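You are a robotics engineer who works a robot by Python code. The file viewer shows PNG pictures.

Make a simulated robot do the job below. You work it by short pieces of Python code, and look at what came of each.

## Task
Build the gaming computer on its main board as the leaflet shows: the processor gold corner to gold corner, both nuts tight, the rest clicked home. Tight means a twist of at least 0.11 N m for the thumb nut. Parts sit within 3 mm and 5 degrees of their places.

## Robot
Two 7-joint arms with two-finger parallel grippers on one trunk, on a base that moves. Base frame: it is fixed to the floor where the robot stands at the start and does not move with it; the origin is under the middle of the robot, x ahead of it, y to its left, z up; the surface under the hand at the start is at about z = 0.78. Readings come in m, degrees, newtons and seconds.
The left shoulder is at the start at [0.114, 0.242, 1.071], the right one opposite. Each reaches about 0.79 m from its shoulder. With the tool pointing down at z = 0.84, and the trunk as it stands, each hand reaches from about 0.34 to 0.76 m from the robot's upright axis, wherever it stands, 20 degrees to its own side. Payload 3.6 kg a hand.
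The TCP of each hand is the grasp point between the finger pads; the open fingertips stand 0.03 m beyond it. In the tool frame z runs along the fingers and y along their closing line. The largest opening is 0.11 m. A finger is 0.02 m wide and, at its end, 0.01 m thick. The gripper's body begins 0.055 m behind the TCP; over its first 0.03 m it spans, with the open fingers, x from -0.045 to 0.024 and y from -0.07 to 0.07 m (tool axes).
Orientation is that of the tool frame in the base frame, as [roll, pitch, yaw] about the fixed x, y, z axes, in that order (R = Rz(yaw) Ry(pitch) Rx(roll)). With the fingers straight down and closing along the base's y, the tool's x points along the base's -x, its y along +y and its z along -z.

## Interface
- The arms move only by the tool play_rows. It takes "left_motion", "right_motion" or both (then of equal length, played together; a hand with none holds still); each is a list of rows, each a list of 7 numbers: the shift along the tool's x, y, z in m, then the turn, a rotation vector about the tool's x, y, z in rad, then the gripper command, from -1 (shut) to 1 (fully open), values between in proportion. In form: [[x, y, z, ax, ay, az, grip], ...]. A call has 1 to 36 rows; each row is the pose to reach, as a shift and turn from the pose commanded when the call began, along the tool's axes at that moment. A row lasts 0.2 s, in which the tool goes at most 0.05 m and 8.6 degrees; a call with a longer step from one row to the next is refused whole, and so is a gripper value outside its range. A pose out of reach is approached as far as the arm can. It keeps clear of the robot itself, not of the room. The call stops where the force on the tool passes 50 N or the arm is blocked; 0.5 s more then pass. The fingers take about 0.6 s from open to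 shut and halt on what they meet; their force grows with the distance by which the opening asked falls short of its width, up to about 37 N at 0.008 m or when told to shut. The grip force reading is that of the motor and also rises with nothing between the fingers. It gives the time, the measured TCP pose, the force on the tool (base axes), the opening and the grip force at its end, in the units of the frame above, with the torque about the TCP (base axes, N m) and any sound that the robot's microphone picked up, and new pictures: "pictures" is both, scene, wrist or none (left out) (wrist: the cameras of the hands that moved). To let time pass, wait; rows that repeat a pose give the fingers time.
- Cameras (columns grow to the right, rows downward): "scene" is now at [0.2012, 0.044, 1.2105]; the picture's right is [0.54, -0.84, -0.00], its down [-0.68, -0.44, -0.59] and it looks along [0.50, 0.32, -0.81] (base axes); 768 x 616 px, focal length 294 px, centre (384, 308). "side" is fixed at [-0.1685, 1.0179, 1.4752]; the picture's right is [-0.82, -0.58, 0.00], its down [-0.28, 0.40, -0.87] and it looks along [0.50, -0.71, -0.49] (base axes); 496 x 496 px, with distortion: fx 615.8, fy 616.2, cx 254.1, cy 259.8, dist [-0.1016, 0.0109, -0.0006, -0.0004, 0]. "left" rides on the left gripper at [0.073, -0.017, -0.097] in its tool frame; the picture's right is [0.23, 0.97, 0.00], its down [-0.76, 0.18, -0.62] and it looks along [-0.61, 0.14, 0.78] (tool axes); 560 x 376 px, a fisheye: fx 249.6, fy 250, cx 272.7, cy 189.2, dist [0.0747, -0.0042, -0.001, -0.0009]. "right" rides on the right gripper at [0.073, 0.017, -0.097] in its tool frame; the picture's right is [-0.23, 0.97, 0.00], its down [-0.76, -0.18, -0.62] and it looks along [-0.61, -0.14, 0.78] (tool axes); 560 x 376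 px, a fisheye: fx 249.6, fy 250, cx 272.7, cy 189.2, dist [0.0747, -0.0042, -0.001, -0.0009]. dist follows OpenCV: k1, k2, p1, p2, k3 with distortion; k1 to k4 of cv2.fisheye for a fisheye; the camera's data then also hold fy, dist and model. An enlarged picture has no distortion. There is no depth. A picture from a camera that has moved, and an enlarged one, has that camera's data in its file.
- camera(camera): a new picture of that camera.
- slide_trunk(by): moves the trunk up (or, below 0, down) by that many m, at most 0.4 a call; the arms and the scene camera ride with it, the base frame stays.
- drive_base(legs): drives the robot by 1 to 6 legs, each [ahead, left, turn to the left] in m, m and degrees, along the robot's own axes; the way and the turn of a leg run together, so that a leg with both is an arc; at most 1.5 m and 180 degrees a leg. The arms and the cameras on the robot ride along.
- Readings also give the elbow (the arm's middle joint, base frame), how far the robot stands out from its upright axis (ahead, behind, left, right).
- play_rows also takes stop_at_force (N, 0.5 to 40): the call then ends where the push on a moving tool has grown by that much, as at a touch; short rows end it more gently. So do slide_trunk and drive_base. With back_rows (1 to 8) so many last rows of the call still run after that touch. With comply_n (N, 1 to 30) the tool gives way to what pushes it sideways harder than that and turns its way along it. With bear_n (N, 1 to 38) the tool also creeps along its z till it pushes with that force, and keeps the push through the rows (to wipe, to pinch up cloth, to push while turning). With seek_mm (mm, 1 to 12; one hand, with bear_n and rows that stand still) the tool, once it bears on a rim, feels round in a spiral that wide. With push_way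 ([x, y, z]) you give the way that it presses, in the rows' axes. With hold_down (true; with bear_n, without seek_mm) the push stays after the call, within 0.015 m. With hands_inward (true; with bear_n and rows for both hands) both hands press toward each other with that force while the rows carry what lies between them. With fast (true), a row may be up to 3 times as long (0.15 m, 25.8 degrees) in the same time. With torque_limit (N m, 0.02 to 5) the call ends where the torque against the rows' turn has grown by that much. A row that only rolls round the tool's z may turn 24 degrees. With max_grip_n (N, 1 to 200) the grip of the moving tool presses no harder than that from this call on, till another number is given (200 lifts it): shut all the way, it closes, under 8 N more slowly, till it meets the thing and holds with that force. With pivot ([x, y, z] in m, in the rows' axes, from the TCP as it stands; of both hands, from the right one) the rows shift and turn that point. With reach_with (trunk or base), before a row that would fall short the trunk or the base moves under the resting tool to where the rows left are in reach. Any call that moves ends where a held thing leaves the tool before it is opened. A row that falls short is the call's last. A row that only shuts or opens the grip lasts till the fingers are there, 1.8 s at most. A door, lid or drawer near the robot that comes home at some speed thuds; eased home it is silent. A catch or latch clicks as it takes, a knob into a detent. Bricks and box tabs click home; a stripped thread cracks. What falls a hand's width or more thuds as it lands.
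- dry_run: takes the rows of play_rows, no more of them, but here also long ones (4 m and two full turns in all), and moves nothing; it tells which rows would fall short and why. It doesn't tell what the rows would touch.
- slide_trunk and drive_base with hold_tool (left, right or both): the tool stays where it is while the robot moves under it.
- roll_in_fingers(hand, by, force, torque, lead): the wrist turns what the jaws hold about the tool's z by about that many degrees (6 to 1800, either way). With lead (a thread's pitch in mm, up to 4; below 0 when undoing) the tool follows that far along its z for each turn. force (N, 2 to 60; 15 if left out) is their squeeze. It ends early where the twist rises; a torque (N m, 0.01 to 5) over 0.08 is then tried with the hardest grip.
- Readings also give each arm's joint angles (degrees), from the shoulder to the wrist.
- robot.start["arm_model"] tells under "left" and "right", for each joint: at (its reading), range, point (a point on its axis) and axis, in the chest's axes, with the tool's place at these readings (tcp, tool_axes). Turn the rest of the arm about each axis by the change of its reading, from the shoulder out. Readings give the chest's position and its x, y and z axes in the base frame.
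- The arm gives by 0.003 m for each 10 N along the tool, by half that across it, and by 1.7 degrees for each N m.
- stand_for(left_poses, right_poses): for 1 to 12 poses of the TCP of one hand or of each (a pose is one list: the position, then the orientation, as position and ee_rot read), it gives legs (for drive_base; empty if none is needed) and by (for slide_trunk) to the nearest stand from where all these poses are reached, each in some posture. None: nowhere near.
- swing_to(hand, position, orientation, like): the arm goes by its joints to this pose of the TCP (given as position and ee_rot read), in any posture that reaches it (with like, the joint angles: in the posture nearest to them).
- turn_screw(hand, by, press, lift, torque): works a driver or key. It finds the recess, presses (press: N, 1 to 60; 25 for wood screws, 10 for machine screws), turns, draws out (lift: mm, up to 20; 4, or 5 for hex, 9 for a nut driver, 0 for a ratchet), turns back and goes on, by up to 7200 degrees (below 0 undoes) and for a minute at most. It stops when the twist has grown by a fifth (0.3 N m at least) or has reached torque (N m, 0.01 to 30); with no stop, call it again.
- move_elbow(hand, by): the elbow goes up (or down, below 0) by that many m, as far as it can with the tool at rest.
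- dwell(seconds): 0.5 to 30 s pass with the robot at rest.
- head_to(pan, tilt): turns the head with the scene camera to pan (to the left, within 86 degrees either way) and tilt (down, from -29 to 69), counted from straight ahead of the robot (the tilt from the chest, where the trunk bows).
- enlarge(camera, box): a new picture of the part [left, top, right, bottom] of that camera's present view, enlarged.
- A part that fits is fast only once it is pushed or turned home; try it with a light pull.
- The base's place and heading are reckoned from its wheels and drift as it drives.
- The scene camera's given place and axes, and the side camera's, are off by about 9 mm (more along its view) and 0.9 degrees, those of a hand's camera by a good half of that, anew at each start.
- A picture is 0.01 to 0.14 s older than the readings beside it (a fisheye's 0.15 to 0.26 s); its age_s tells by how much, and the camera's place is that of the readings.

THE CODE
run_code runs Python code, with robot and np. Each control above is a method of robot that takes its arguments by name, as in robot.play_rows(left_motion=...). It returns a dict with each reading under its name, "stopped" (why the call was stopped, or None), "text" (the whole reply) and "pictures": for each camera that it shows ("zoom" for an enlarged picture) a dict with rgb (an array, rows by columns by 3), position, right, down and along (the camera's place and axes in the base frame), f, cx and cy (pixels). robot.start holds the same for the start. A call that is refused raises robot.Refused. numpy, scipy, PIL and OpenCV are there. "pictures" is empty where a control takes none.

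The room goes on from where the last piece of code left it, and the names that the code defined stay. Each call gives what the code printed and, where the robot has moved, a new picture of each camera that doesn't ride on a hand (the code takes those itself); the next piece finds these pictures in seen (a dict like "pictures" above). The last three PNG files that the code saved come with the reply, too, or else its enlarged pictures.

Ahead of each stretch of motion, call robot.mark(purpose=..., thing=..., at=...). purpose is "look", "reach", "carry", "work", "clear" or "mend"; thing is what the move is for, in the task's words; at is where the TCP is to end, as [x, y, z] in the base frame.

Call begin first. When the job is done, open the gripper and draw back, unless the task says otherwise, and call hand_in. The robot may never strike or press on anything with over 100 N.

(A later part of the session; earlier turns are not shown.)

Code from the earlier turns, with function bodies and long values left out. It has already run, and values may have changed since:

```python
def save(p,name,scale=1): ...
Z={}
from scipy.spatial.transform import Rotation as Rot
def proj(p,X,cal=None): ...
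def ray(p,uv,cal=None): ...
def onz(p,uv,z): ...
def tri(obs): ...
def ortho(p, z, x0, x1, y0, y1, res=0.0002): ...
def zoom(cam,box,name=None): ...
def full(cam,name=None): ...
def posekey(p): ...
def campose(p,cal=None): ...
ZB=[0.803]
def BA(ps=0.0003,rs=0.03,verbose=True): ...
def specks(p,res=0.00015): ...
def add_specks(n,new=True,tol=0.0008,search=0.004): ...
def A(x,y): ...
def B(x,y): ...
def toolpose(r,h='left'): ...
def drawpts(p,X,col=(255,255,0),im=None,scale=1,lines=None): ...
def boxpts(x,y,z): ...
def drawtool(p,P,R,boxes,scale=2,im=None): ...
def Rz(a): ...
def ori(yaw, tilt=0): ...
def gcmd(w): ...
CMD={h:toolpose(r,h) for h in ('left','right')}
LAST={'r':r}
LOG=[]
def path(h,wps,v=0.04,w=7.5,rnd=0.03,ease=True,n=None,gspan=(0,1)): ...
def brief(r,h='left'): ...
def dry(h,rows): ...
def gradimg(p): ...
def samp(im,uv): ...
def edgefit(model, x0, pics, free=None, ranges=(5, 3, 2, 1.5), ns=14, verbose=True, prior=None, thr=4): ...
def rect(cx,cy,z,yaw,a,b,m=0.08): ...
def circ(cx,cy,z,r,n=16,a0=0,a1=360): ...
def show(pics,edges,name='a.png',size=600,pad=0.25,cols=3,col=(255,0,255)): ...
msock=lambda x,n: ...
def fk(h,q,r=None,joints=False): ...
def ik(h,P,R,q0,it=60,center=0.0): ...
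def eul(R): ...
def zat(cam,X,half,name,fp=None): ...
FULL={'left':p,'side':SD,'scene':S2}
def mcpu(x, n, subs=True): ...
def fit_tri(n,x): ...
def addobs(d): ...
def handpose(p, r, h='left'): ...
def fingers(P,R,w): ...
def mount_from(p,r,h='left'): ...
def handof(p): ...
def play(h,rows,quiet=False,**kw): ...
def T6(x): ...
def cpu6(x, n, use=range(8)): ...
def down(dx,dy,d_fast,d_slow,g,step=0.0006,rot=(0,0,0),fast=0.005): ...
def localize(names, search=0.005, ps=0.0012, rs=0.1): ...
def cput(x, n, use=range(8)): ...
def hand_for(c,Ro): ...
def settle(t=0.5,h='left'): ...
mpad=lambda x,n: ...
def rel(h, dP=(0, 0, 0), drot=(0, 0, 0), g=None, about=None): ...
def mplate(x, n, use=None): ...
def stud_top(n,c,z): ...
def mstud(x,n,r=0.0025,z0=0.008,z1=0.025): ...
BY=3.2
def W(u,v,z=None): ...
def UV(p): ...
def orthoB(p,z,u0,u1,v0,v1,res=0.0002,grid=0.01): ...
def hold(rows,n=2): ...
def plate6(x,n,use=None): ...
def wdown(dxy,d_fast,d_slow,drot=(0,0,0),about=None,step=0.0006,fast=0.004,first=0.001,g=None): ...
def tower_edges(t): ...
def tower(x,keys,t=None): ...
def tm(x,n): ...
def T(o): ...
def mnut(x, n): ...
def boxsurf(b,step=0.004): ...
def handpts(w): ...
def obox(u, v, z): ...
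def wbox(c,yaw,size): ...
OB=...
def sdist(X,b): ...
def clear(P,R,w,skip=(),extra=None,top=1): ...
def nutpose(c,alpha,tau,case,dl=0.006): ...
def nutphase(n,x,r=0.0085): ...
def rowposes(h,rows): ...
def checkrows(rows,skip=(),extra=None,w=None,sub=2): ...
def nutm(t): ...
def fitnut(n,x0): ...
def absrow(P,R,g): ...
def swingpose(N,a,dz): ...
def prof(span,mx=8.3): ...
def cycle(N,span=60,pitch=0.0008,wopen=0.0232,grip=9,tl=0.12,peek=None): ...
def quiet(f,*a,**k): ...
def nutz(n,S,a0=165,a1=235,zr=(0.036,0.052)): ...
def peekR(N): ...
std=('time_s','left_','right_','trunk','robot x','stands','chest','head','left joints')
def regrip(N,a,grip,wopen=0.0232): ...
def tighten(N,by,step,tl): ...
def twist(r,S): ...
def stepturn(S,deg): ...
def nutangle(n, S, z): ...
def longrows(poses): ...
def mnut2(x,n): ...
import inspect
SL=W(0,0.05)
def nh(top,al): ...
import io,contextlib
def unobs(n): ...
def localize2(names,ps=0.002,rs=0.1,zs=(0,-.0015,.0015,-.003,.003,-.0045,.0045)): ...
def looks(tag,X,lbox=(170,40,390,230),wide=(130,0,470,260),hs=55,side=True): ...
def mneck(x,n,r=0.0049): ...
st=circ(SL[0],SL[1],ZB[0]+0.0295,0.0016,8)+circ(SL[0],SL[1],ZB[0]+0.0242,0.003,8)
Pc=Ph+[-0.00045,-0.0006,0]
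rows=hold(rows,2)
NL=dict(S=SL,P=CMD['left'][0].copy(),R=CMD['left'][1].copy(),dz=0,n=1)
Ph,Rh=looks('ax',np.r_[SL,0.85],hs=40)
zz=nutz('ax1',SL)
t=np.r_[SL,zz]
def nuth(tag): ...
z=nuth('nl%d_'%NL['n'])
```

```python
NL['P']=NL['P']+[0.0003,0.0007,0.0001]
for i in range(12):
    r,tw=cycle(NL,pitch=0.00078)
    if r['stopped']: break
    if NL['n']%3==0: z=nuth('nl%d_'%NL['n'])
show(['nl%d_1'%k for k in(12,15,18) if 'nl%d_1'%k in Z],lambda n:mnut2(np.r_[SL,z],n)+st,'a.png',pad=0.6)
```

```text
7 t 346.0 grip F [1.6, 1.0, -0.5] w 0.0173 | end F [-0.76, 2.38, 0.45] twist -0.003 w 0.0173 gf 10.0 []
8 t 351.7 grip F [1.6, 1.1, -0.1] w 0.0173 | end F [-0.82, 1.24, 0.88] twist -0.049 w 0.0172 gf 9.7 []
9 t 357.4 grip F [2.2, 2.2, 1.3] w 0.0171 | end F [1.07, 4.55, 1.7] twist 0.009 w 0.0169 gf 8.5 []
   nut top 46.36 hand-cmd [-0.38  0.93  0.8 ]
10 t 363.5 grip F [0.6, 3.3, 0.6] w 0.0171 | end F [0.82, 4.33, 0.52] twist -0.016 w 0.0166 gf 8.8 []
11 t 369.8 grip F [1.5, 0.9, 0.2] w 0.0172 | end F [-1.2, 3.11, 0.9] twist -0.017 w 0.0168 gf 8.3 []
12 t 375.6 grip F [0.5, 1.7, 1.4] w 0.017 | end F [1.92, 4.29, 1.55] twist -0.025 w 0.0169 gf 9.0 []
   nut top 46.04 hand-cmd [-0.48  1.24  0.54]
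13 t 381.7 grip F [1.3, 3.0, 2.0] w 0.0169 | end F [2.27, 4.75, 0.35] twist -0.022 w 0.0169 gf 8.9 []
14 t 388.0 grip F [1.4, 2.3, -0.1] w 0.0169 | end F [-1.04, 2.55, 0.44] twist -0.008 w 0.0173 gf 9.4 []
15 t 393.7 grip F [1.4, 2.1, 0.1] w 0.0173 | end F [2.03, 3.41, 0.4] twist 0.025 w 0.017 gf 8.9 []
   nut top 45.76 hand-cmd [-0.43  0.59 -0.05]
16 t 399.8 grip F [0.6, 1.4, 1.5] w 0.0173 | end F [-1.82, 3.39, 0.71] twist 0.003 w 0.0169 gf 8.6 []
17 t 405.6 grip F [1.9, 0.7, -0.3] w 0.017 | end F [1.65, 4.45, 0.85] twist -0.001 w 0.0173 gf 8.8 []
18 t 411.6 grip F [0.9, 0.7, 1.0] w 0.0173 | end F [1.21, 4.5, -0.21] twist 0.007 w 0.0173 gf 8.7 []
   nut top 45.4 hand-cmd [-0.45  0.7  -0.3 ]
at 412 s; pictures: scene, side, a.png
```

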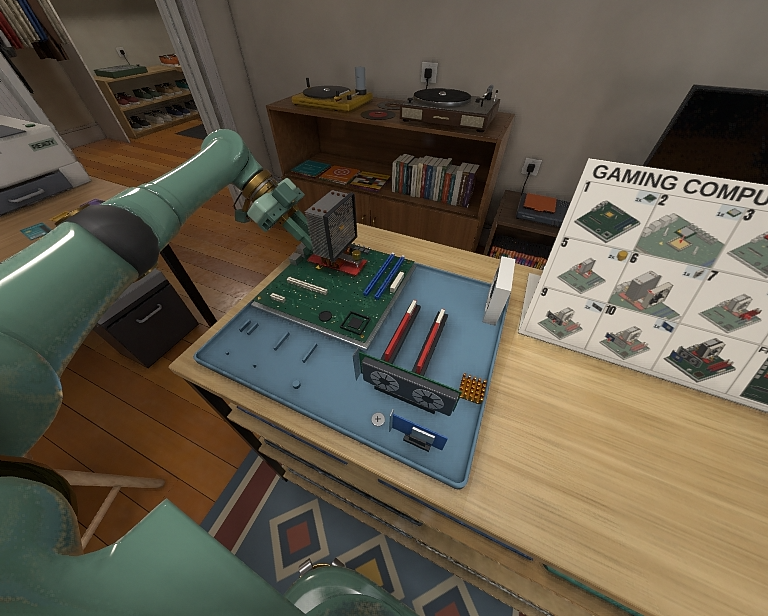

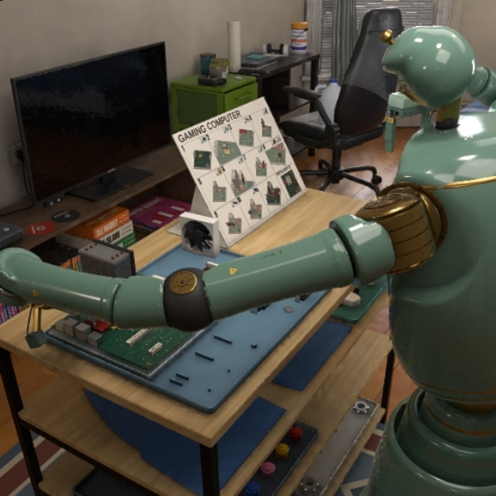

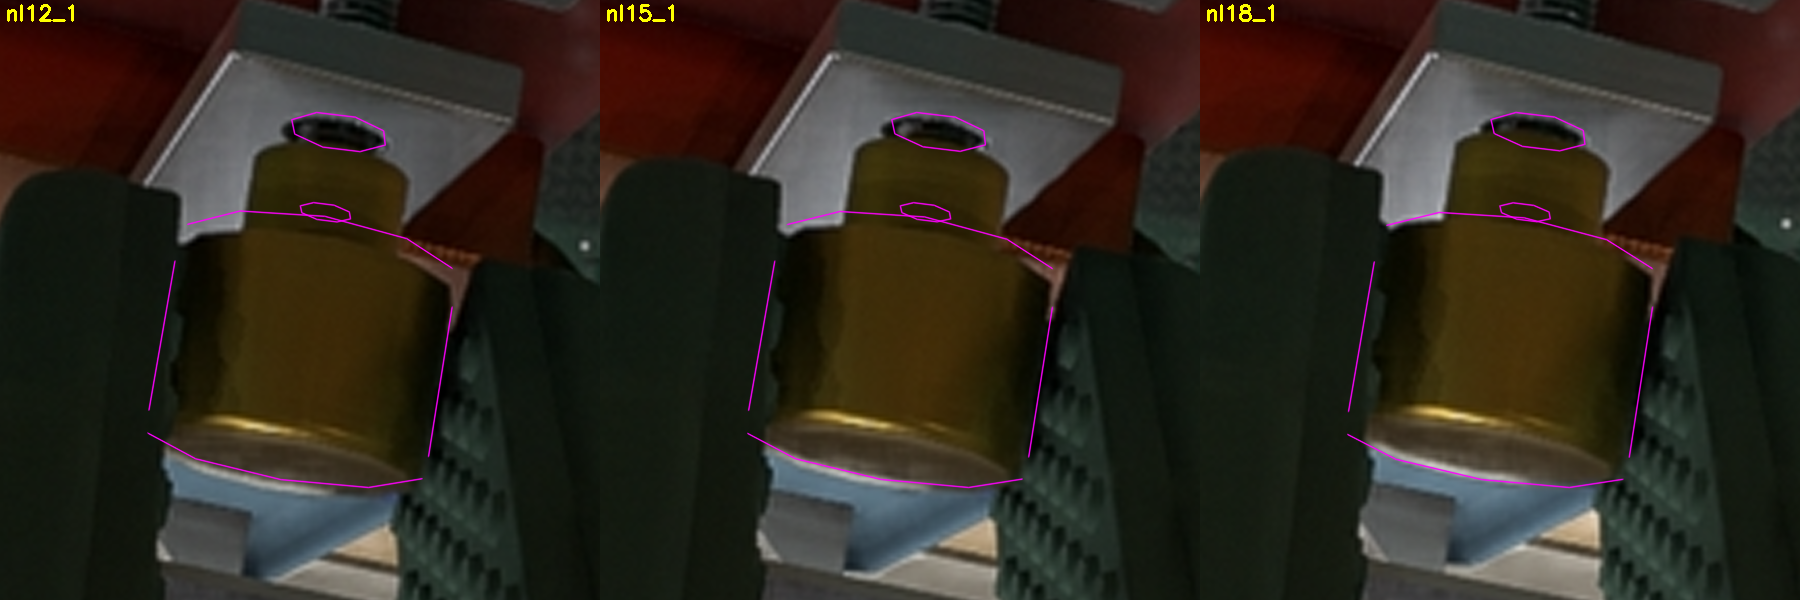

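```python
NL['P']=NL['P']+[0.0,0.0004,0.0002]
for i in range(12):
    r,tw=cycle(NL,pitch=0.00066)
    if r['stopped']: break
    if NL['n']%3==0 or NL['n']>26:
        z=nuth('nl%d_'%NL['n'])
        if z-ZB[0]<0.0440: break
show(['nl%d_1'%k for k in(24,27,NL['n']) if 'nl%d_1'%k in Z],lambda n:mnut2(np.r_[SL,z],n)+st,'a.png',pad=0.6)
```

```text
19 t 417.4 grip F [0.6, 1.5, 0.1] w 0.0172 | end F [1.86, 4.79, 0.01] twist 0.054 w 0.017 gf 9.0 []
20 t 423.5 grip F [-2.7, 1.7, -1.2] w 0.0172 | end F [-1.08, 3.84, 0.31] twist -0.02 w 0.0171 gf 9.3 []
21 t 429.2 grip F [1.3, 1.3, -0.1] w 0.0171 | end F [1.68, 4.11, 0.37] twist -0.031 w 0.0171 gf 8.7 []
   nut top 45.08 hand-cmd [-0.48  0.8  -0.29]
22 t 435.1 grip F [0.0, 3.4, 0.0] w 0.0171 | end F [1.04, 4.0, 0.39] twist 0.011 w 0.0169 gf 7.9 []
23 t 440.9 grip F [0.9, 1.8, -0.2] w 0.017 | end F [1.67, 4.89, 0.86] twist -0.003 w 0.0169 gf 8.6 []
24 t 446.8 grip F [1.7, 0.8, 0.5] w 0.0169 | end F [0.65, 4.45, 0.66] twist -0.023 w 0.0169 gf 9.4 []
   nut top 44.68 hand-cmd [-0.39  0.98 -0.38]
25 t 453.0 grip F [-2.2, 0.3, -0.3] w 0.0168 | end F [-1.57, 2.12, 0.08] twist -0.047 w 0.017 gf 9.2 []
26 t 459.3 grip F [1.4, 1.2, 0.6] w 0.017 | end F [-0.75, 3.5, 0.54] twist -0.045 w 0.017 gf 8.8 []
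27 t 465.2 grip F [1.7, 3.5, 1.2] w 0.017 | end F [-1.14, 3.25, 1.16] twist -0.028 w 0.017 gf 9.3 []
   nut top 44.48 hand-cmd [-0.43  0.78  0.3 ]
28 t 471.1 grip F [1.8, 0.3, -0.5] w 0.017 | end F [-1.38, 2.08, 0.52] twist -0.01 w 0.0165 gf 8.1 []
   nut top 44.36 hand-cmd [-0.31  0.81 -0.08]
29 t 477.0 grip F [1.2, 1.8, 1.2] w 0.0173 | end F [1.19, 4.87, 2.21] twist 0.046 w 0.0173 gf 8.6 []
   nut top 44.32 hand-cmd [-0.54  1.39  0.37]
30 t 483.2 grip F [1.9, 0.7, 0.3] w 0.0173 | end F [-0.98, 5.06, 0.69] twist 0.025 w 0.0168 gf 8.5 []
   nut top 44.32 hand-cmd [-0.49  1.47  0.37]
at 483 s; pictures: scene, side, a.png
```

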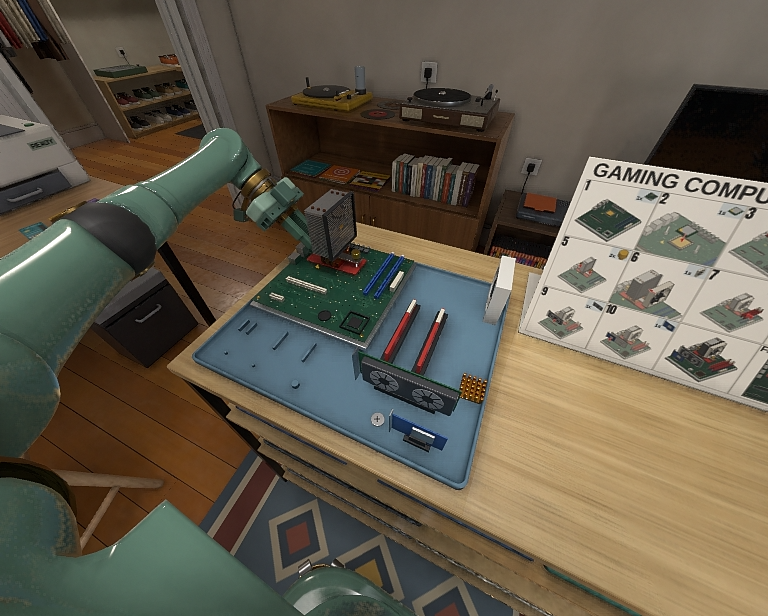

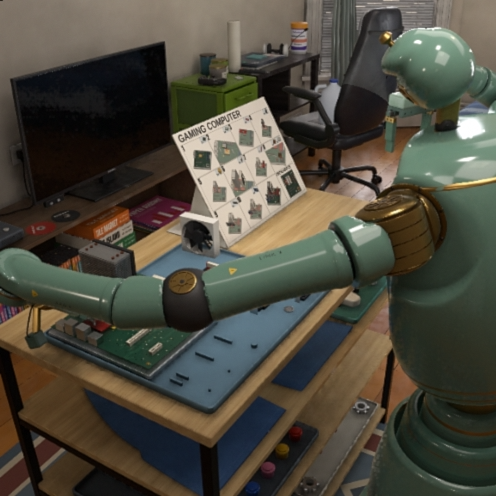

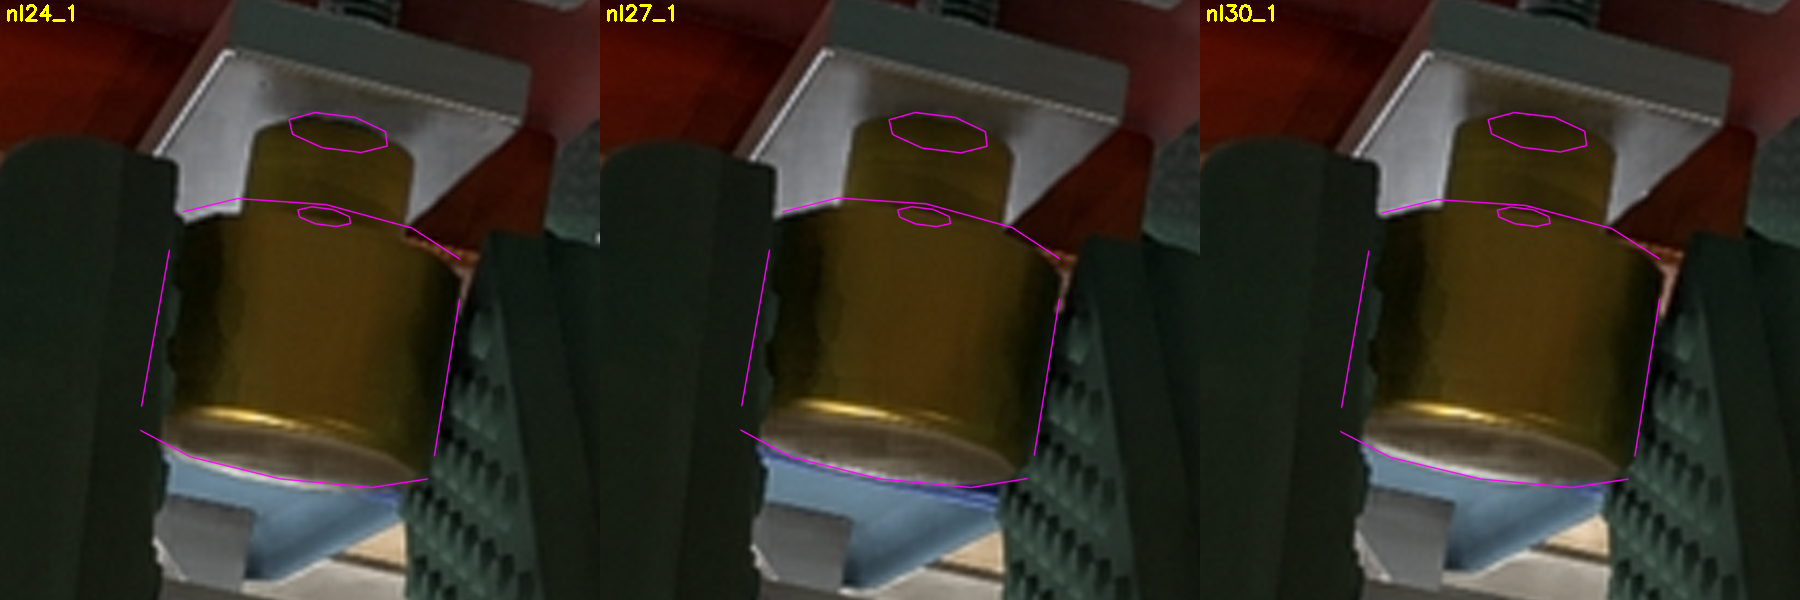

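```python
robot.mark(purpose='work',thing='thumb nut',at=[float(a) for a in swingpose(NL,30,NL['dz'])[0]])
NL['dz']+=0.0002
r=regrip(NL,50,200)
print('twist',twist(r,SL))
for i in range(4):
    r,tw=stepturn(SL,5)
    if tw>0.13: break
z=nuth('nlA_')
show(['nlA_1'],lambda n:mnut2(np.r_[SL,z],n)+st,'a.png',pad=0.6)
```

```text
t 486.4 stop: None | pos [0.599, 0.4223, 0.8686] rot [179.7, 44.6, 147.7] F [-0.5, 0.6, 0.7] T [0.08, 0.01, -0.01] w 0.0163 gf 36.4 q [62.9, 75.5, -51.8, 93.4, 111.0, -52.8, -10.8]
    left joints allow a turn about the tool's z of: [160.0, -180.0]
    cmd [0.6001 0.4226 0.8687] meas-cmd mm [-1.1 -0.3 -0.1] deg [0.38 0.57 0.15]
twist -0.014
t 487.1 F [2.6, 0.8, 0.4] None T [0.07, -0.07, 0.07] twist 0.03 w 0.0163 36.7 []
t 487.8 F [2.1, 0.7, 1.4] None T [0.04, -0.01, 0.21] twist 0.175 w 0.0163 36.8 []
   nut top 39.84 hand-cmd [-0.92 -0.6  -0.27]
at 488 s; pictures: scene, side, a.png
```

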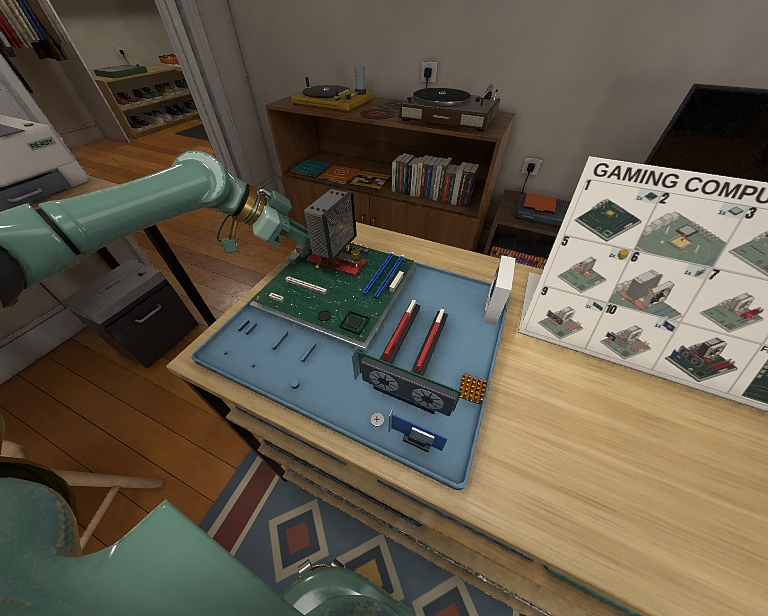

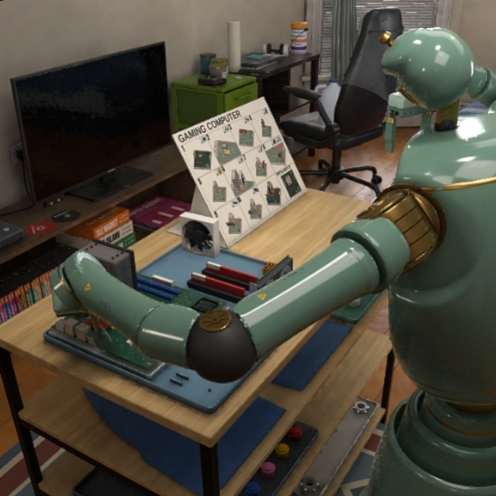

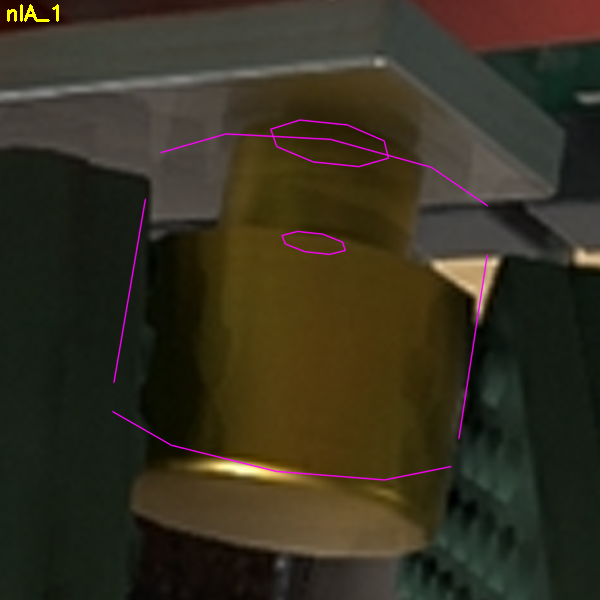

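```python
for i in range(2):
    r=robot.dwell(seconds=0.5);print(r['time_s'],r['left_mean force'],r['left_wrist_torque'],twist(r,SL),[s for s in r['text'].split('\n') if s and not s.startswith(std)])
```

```text
488.3 [1.93, 0.55, 2.41] [0.05, -0.05, 0.16] 0.129 []
488.8 [1.69, 0.53, 2.26] [0.02, -0.02, 0.11] 0.082 []
at 489 s; pictures: scene, side
```

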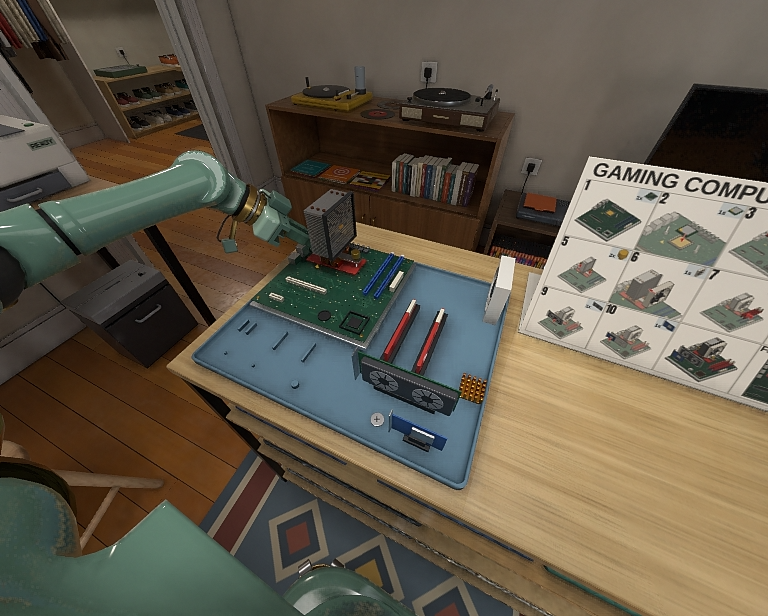

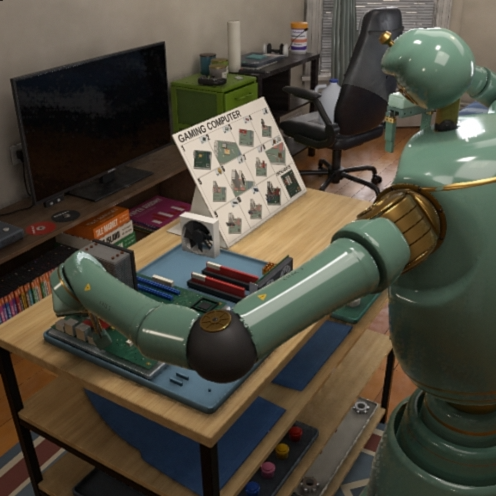

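```python
r,tw=stepturn(SL,5)
tws=[tw]
for i in range(2):
    r=robot.dwell(seconds=0.5);tws.append(twist(r,SL));print(r['time_s'],r['left_mean force'],r['left_wrist_torque'],twist(r,SL),[s for s in r['text'].split('\n') if s and not s.startswith(std)])
print(np.mean(tws))
```

```text
t 489.6 F [1.8, 1.3, 1.8] None T [0.12, -0.07, 0.17] twist 0.13 w 0.0156 37.1 []
490.1 [0.5, 0.35, 1.91] [0.08, -0.05, 0.14] 0.129 []
490.6 [0.79, 0.06, 2.38] [0.05, -0.1, 0.1] 0.089 []
0.11599999999999999
at 491 s; pictures: scene, side
```

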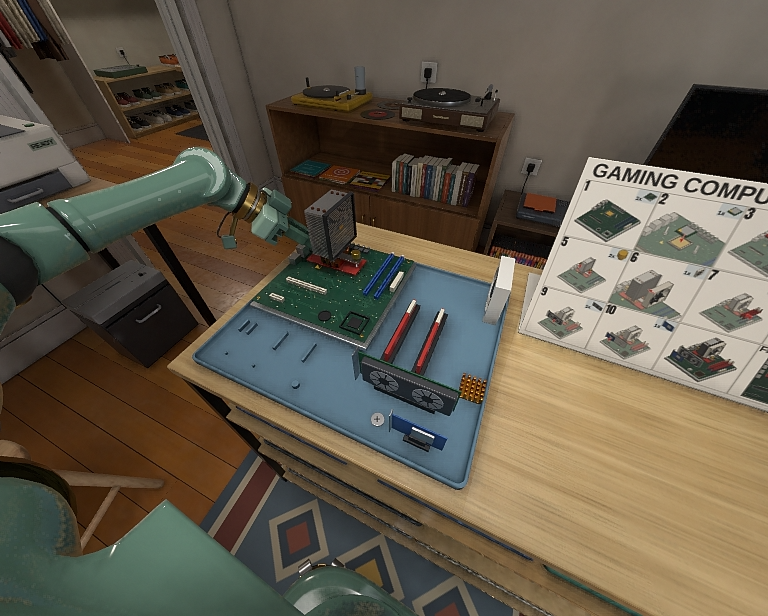

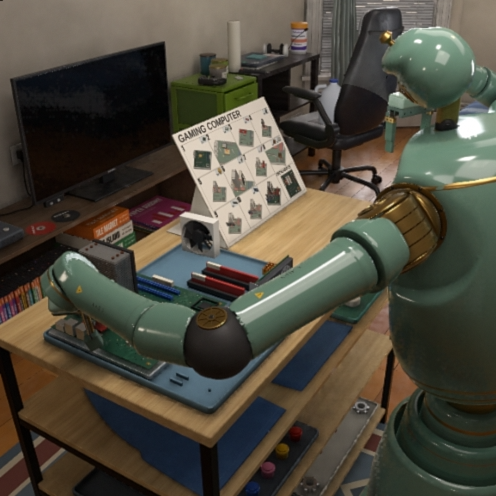

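```python
for i in (99,101,102,103):
    r_=LOG[i][3];print(i,r_['left_contact_force'],r_['left_wrist_torque'],r_['left_ee_rot'],np.round(np.degrees(np.linalg.norm(np.array(LOG[i][1])[:,3:6],axis=1)),1))
rows=[rel('left',(0,0,0),(0,0,-a),about=np.r_[SL,0.85]) for a in (2,5,8,11,14,17,20)]
checkrows(rows,w=0.017)
r=play('left',rows,torque_limit=0.12);print('twist',twist(r,SL))
```

```text
99 [-3.2, -0.5, -4.9] [-0.12, 0.03, -0.02] [-179.9, -45.1, 92.6] [ 2.5  5.   7.5 10.  12.5 15.  17.5 20.  22.5 25.  27.5 30. ]
101 [1.3, 1.4, -0.2] [0.0, 0.0, 0.14] [179.9, -45.2, 90.7] [1.2 2.5 2.5]
102 [1.7, 1.3, -0.2] [-0.01, 0.11, 0.16] [179.9, -45.3, 86.8] [2. 4. 4.]
103 [-2.0, 0.3, -4.4] [-0.06, 0.07, -0.03] [-179.7, -45.0, 78.9] [1.5 4.  6.5 8.5 9.  9. ]
7 rows; nearest: [((5.0, 'tips', 'bar'), 0.5)]
t 492.4 stop: None | pos [0.606, 0.43, 0.8694] rot [-179.9, 44.9, 113.6] F [-2.9, 1.3, 2.4] T [-0.02, 0.08, 0.17] w 0.0162 gf 36.7 q [72.4, 60.7, -49.5, 62.2, 142.3, -93.9, -46.3]
    left joints allow a turn about the tool's z of: [160.0, -230.0]
    cmd [0.6085 0.4297 0.8687] meas-cmd mm [-2.5  0.3  0.7] deg [0.25 0.39 0.77]
twist 0.209
at 492 s; pictures: scene, side
```

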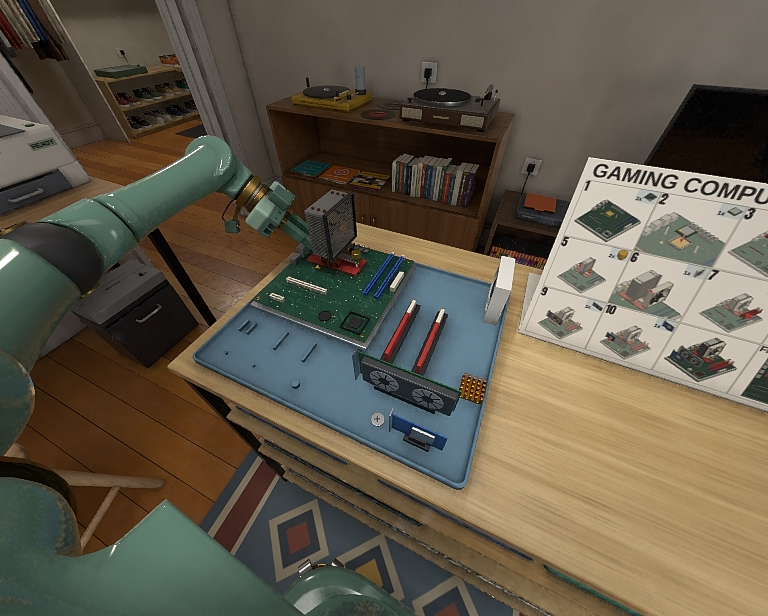

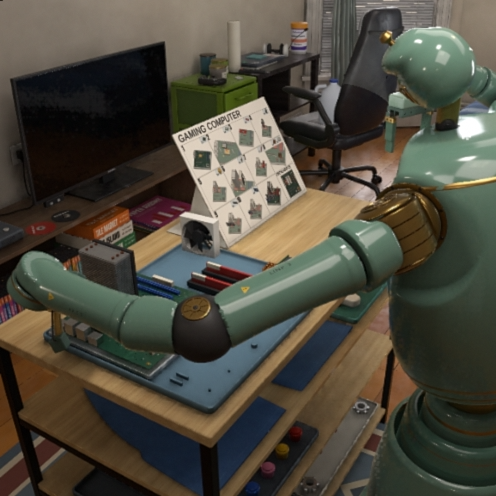

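```python
OB['nutL']=wbox(np.r_[SL,ZB[0]+0.034],BY,(0.018,0.018,0.021))
FULL['scene']=full('scene');FULL['side']=full('side')
zat('scene',(0.668,0.0295,0.834),45,'fa3');zat('side',(0.668,0.0295,0.834),40,'fa4')
save(Z['fa3'],'a.png');save(Z['fa4'],'b.png',1.5);save(Z['leaf6'],'c.png')
```

```text
at 492 s; pictures: a.png, b.png, c.png
```

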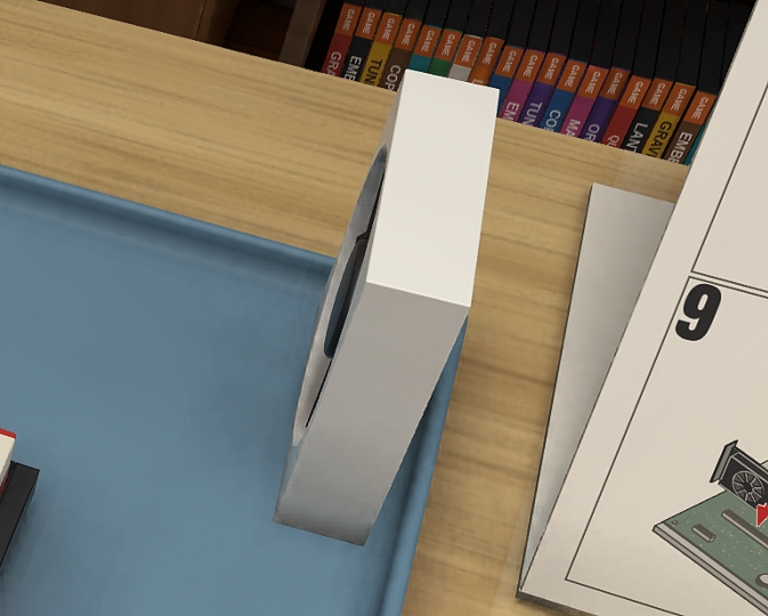

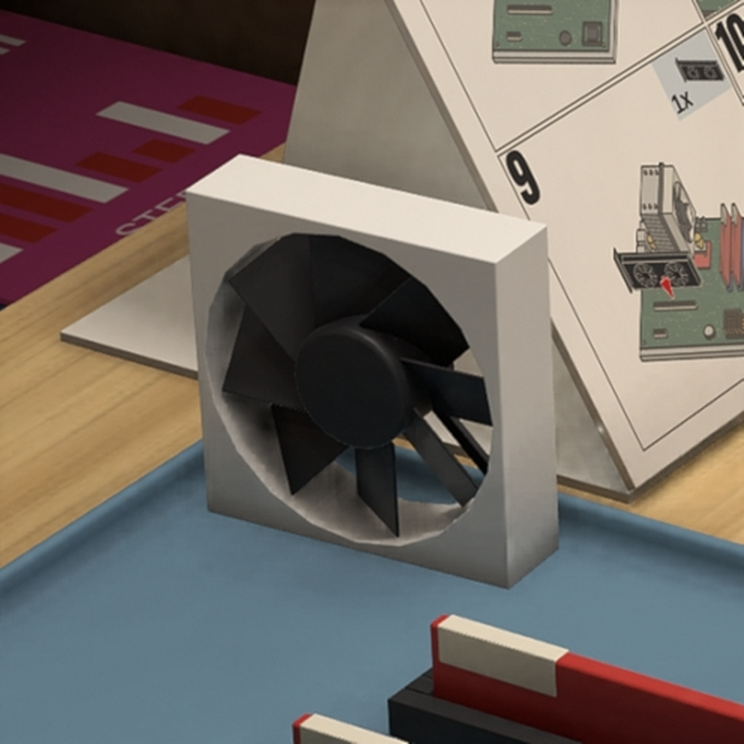

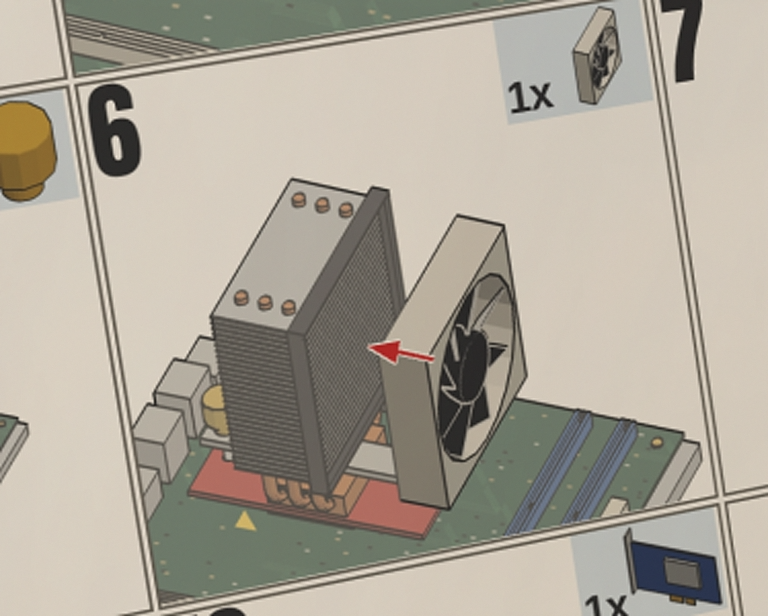

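```python
zat('scene',W(-0.05,-0.05,0.82),70,'fb3');zat('side',W(-0.05,-0.05,0.82),70,'fb4')
for g in ('fb3','fb4'):
    try: localize([g])
    except Exception as e: print(g,e)
print(posekey(Z['fa3'])==posekey(Z['fb3']),posekey(Z['fa4'])==posekey(Z['fb4']))
def boxedges(c,R,h,o,m=0.08,skipbottom=False):
    # edges of a box that are seen from o
    E=[];ol=R.T@(o-c)
    for a in range(3):
        b,d=[k for k in range(3) if k!=a]
        for sb in(1,-1):
            for sd in(1,-1):
                if sb*ol[b]>h[b] or sd*ol[d]>h[d]:
                    p=np.zeros(3);p[b]=sb*h[b];p[d]=sd*h[d];q=p.copy();p[a]=-h[a]*(1-2*m);q[a]=h[a]*(1-2*m)
                    if skipbottom and a!=2 and p[2]<0: continue
                    E.append((c+R@p,c+R@q))
    return E
def mfan(x,n):
    return boxedges(np.array(x[:3]),Rot.from_euler('xyz',[x[4],x[5],x[3]],degrees=True).as_matrix(),np.array([x[6],x[7],x[6]])/2,campose(Z[n])[0])
xf=edgefit(mfan,[0.6677,0.0295,0.834,6.2,0,0,0.092,0.025],['fa3','fa4'],free=[0,1,2,3,6,7],ranges=(12,8,5,3,2))
show(['fa3','fa4'],lambda n:mfan(xf,n),'a.png',size=700)
save(FULL['scene'],'b.png',2);save(FULL['side'],'c.png',3)
```

```text
fb3 76 matched 76 shift mm [0.71 0.55]
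localized ['fb3'] [-0.71 -0.42  0.45] [0.011 0.049 0.074] rms 0.05
fb4 10 matched 7 shift mm [0.52 0.85]
localized ['fb4'] [-0.87 -0.02 -0.46] [-0.006  0.028  0.1  ] rms 0.11
True True
fit [0.6683 0.0296 0.8338 6.303  0.     0.     0.0916 0.0248] {'fa3': (114, 0.24), 'fa4': (125, 0.28)}
at 492 s; pictures: a.png, b.png, c.png
```

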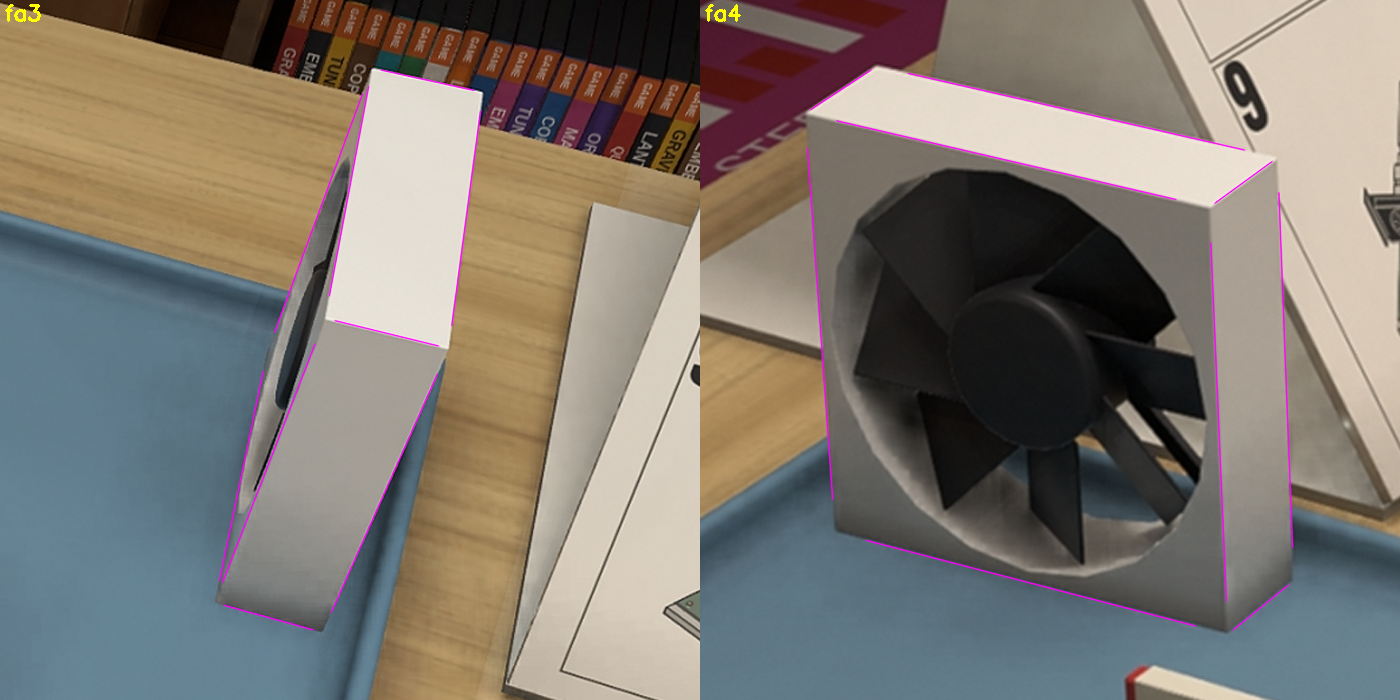

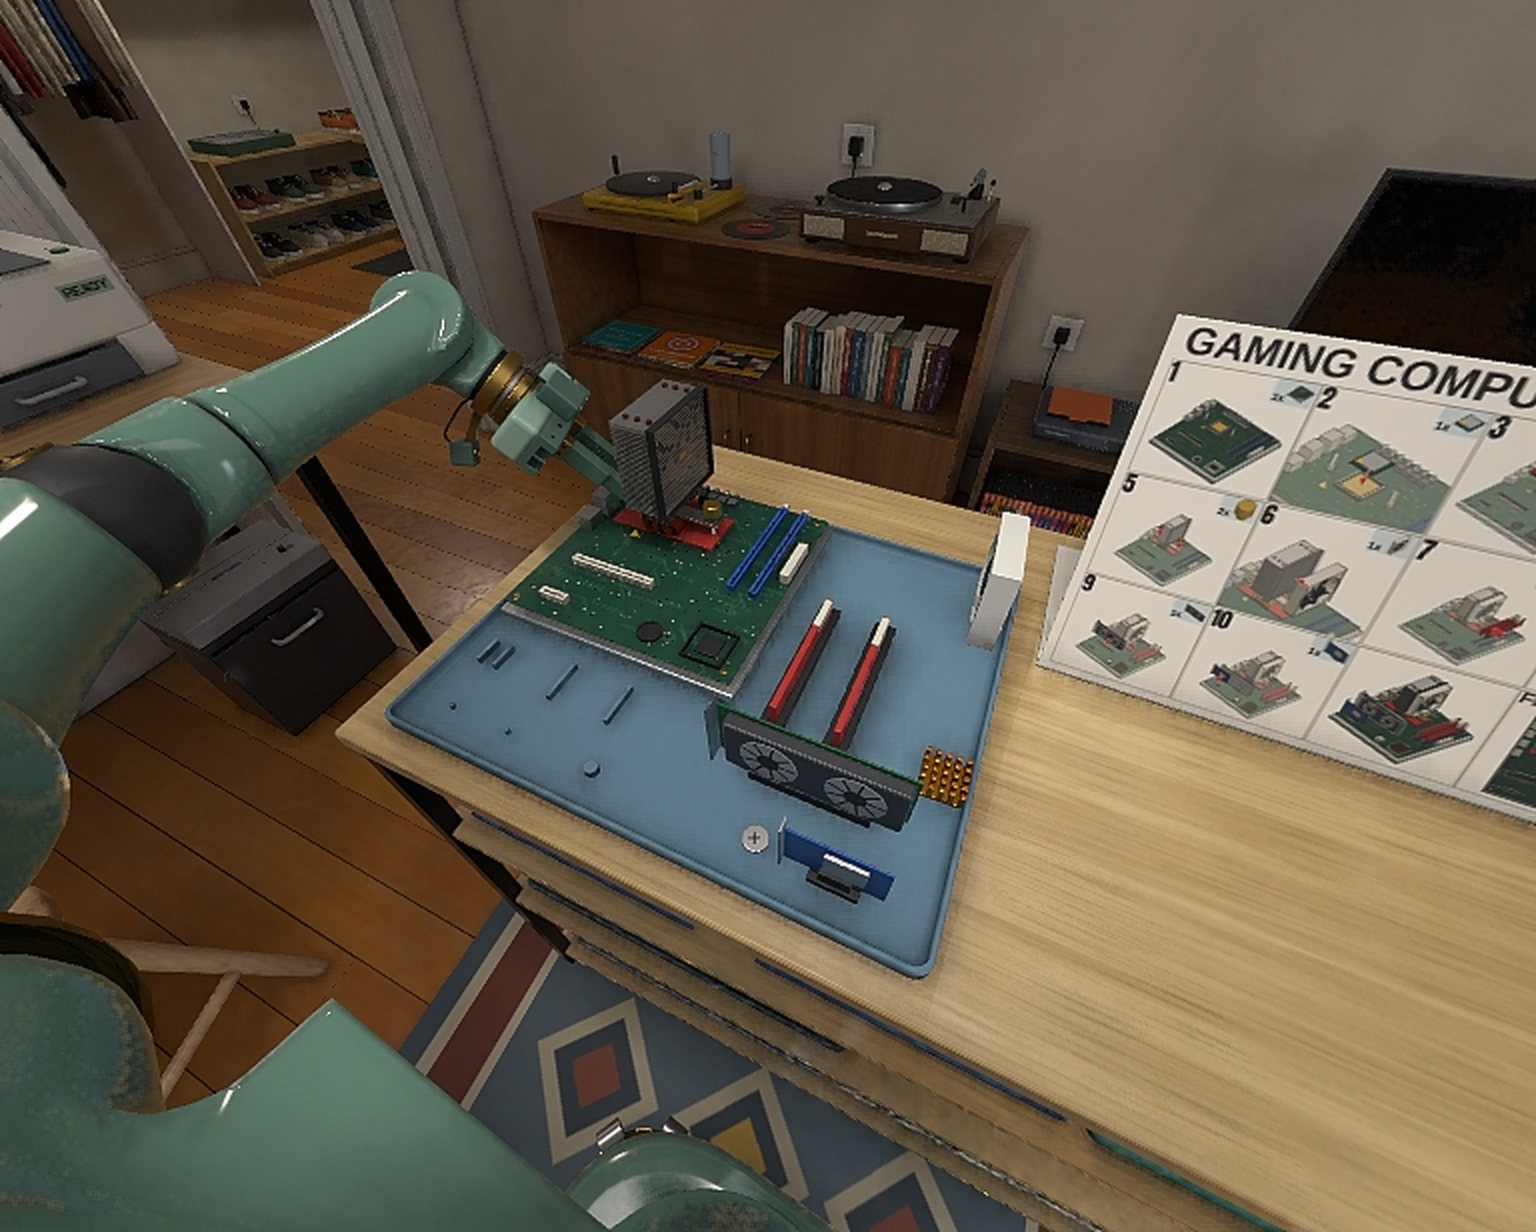

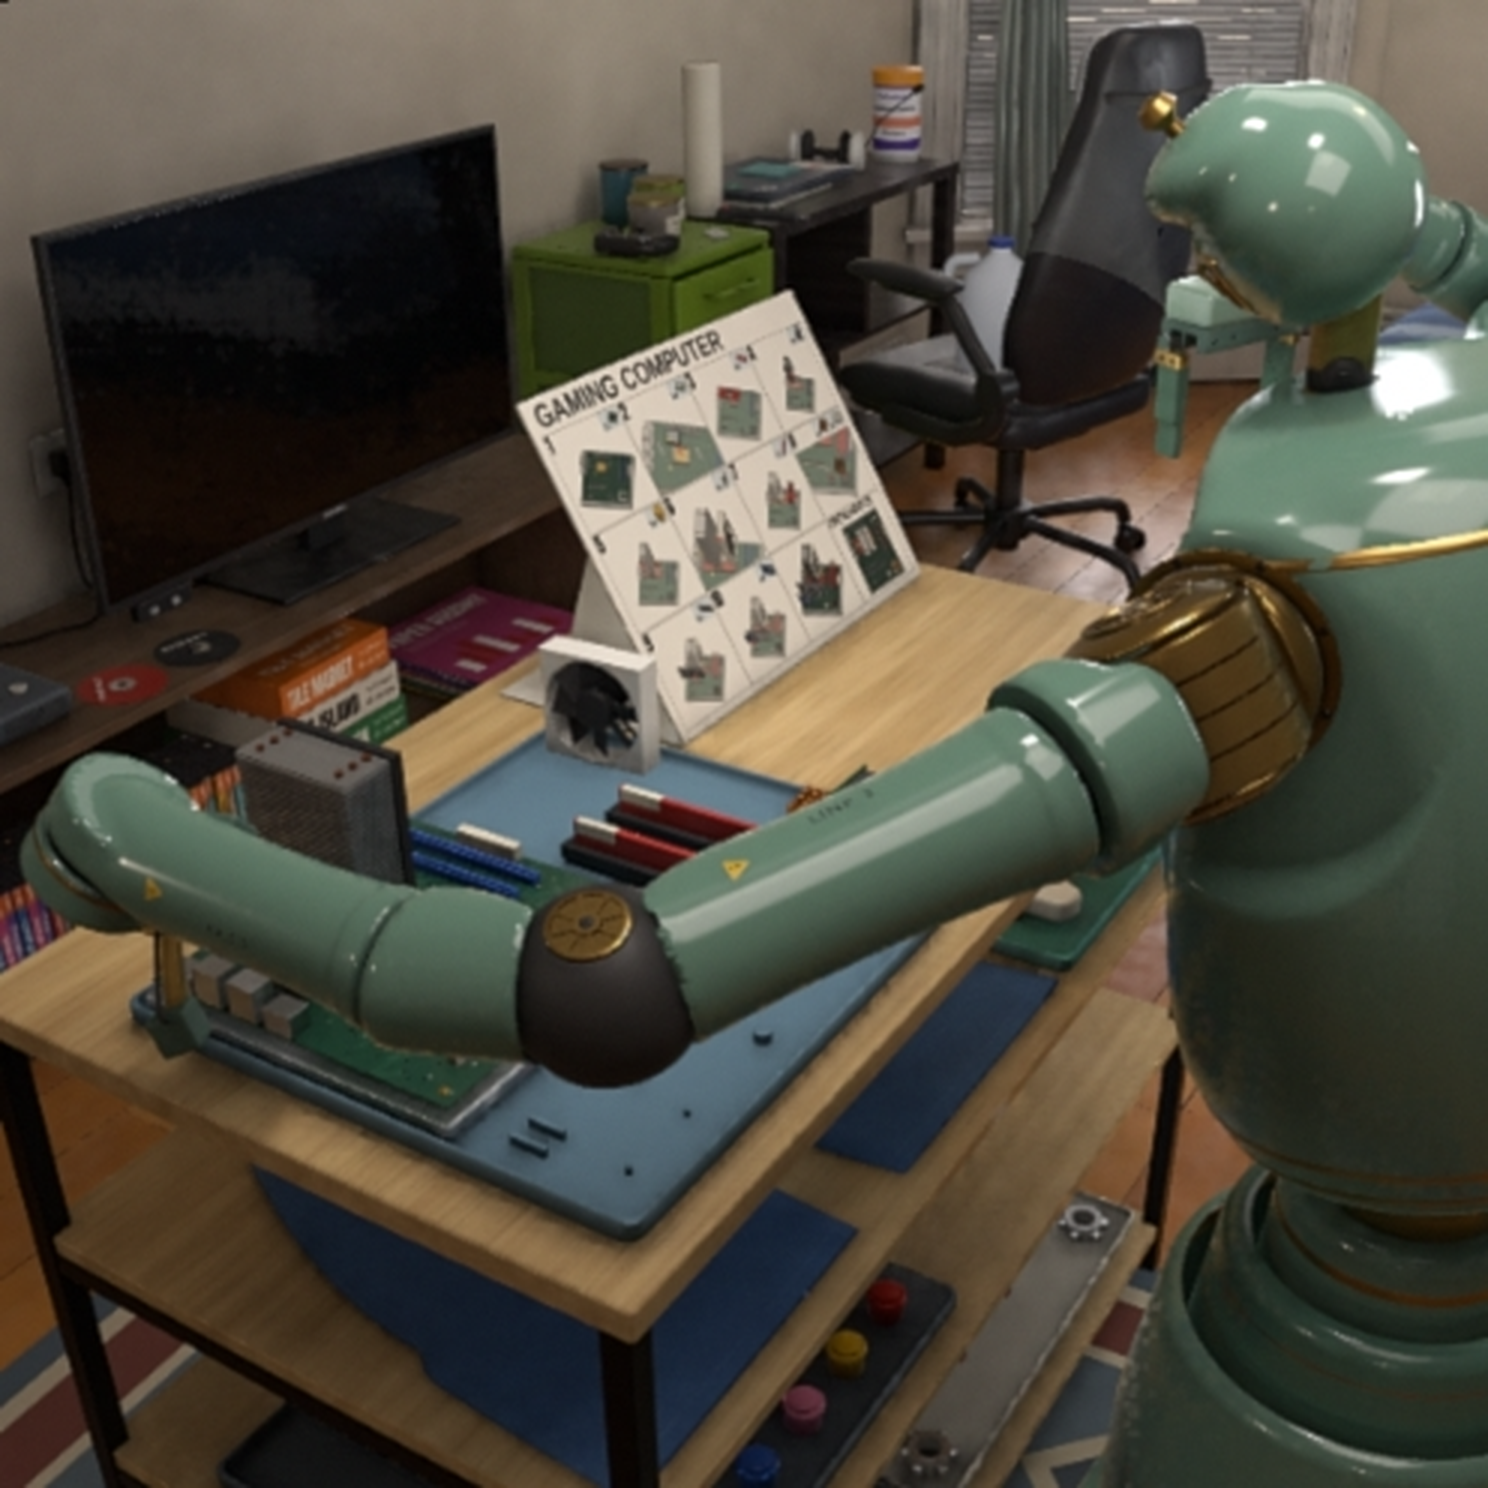

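```python
a=tri([(FULL['scene'],(1177/2,315/2)),(FULL['side'],(517/3,406/3))]);b=tri([(FULL['scene'],(1036/2,665/2)),(FULL['side'],(682/3,741/3))]);print(a,b)
e=(a[0]-b[0]);L=np.linalg.norm(e);e/=L;yv=np.array([0.056,-1,0]);yv-=e*(yv@e);yv/=np.linalg.norm(yv)
Rl=np.c_[e,yv,np.cross(e,yv)];OB['leaflet']=((a[0]+b[0])/2+yv*0.2,Rl,np.array([L/2,0.2,0.003]))
OB['fan']=wbox(xf[:3],xf[3],(0.092,0.025,0.092))
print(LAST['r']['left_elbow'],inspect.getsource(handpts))
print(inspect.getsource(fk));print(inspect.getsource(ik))
zat('scene',W(0,-0.024,0.905),42,'tc3');save(Z['tc3'],'a.png',1.5)
```

```text
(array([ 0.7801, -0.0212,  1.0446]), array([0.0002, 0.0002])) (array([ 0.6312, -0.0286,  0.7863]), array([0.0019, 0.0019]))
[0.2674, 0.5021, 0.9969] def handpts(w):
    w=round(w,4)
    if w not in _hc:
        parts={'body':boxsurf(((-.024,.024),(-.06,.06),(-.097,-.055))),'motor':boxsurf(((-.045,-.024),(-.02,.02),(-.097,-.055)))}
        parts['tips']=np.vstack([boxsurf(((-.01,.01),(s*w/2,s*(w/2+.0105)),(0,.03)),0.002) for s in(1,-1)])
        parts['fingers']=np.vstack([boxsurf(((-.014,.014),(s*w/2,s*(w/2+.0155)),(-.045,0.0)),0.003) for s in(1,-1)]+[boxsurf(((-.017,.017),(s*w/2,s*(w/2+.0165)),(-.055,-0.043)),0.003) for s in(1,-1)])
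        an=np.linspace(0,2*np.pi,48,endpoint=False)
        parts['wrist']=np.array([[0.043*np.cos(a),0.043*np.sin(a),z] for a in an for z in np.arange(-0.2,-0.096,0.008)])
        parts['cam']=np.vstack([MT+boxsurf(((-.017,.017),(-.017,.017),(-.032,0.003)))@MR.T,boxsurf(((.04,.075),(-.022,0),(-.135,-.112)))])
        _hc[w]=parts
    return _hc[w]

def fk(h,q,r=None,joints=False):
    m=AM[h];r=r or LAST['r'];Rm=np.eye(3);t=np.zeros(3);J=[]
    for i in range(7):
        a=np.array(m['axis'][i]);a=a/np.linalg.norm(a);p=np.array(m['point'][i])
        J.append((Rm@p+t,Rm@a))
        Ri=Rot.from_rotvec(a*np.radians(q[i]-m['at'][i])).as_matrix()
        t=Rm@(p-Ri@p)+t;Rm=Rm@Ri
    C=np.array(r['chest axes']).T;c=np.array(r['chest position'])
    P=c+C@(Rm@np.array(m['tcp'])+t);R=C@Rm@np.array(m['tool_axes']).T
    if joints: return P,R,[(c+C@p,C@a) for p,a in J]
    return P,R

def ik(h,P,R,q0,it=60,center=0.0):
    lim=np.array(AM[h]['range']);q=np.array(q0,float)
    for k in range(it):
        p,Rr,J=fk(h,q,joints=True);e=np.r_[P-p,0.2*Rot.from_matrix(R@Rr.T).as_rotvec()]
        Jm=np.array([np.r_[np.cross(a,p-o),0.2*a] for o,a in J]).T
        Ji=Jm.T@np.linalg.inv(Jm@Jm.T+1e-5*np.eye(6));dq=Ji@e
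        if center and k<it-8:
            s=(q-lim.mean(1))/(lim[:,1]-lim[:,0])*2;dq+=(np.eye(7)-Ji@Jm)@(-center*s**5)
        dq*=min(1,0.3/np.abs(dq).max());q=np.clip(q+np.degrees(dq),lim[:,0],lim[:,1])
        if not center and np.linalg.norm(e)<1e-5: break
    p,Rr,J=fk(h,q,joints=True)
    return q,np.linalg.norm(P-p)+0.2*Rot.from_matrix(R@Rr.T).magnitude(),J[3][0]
at 492 s; pictures: a.png
```

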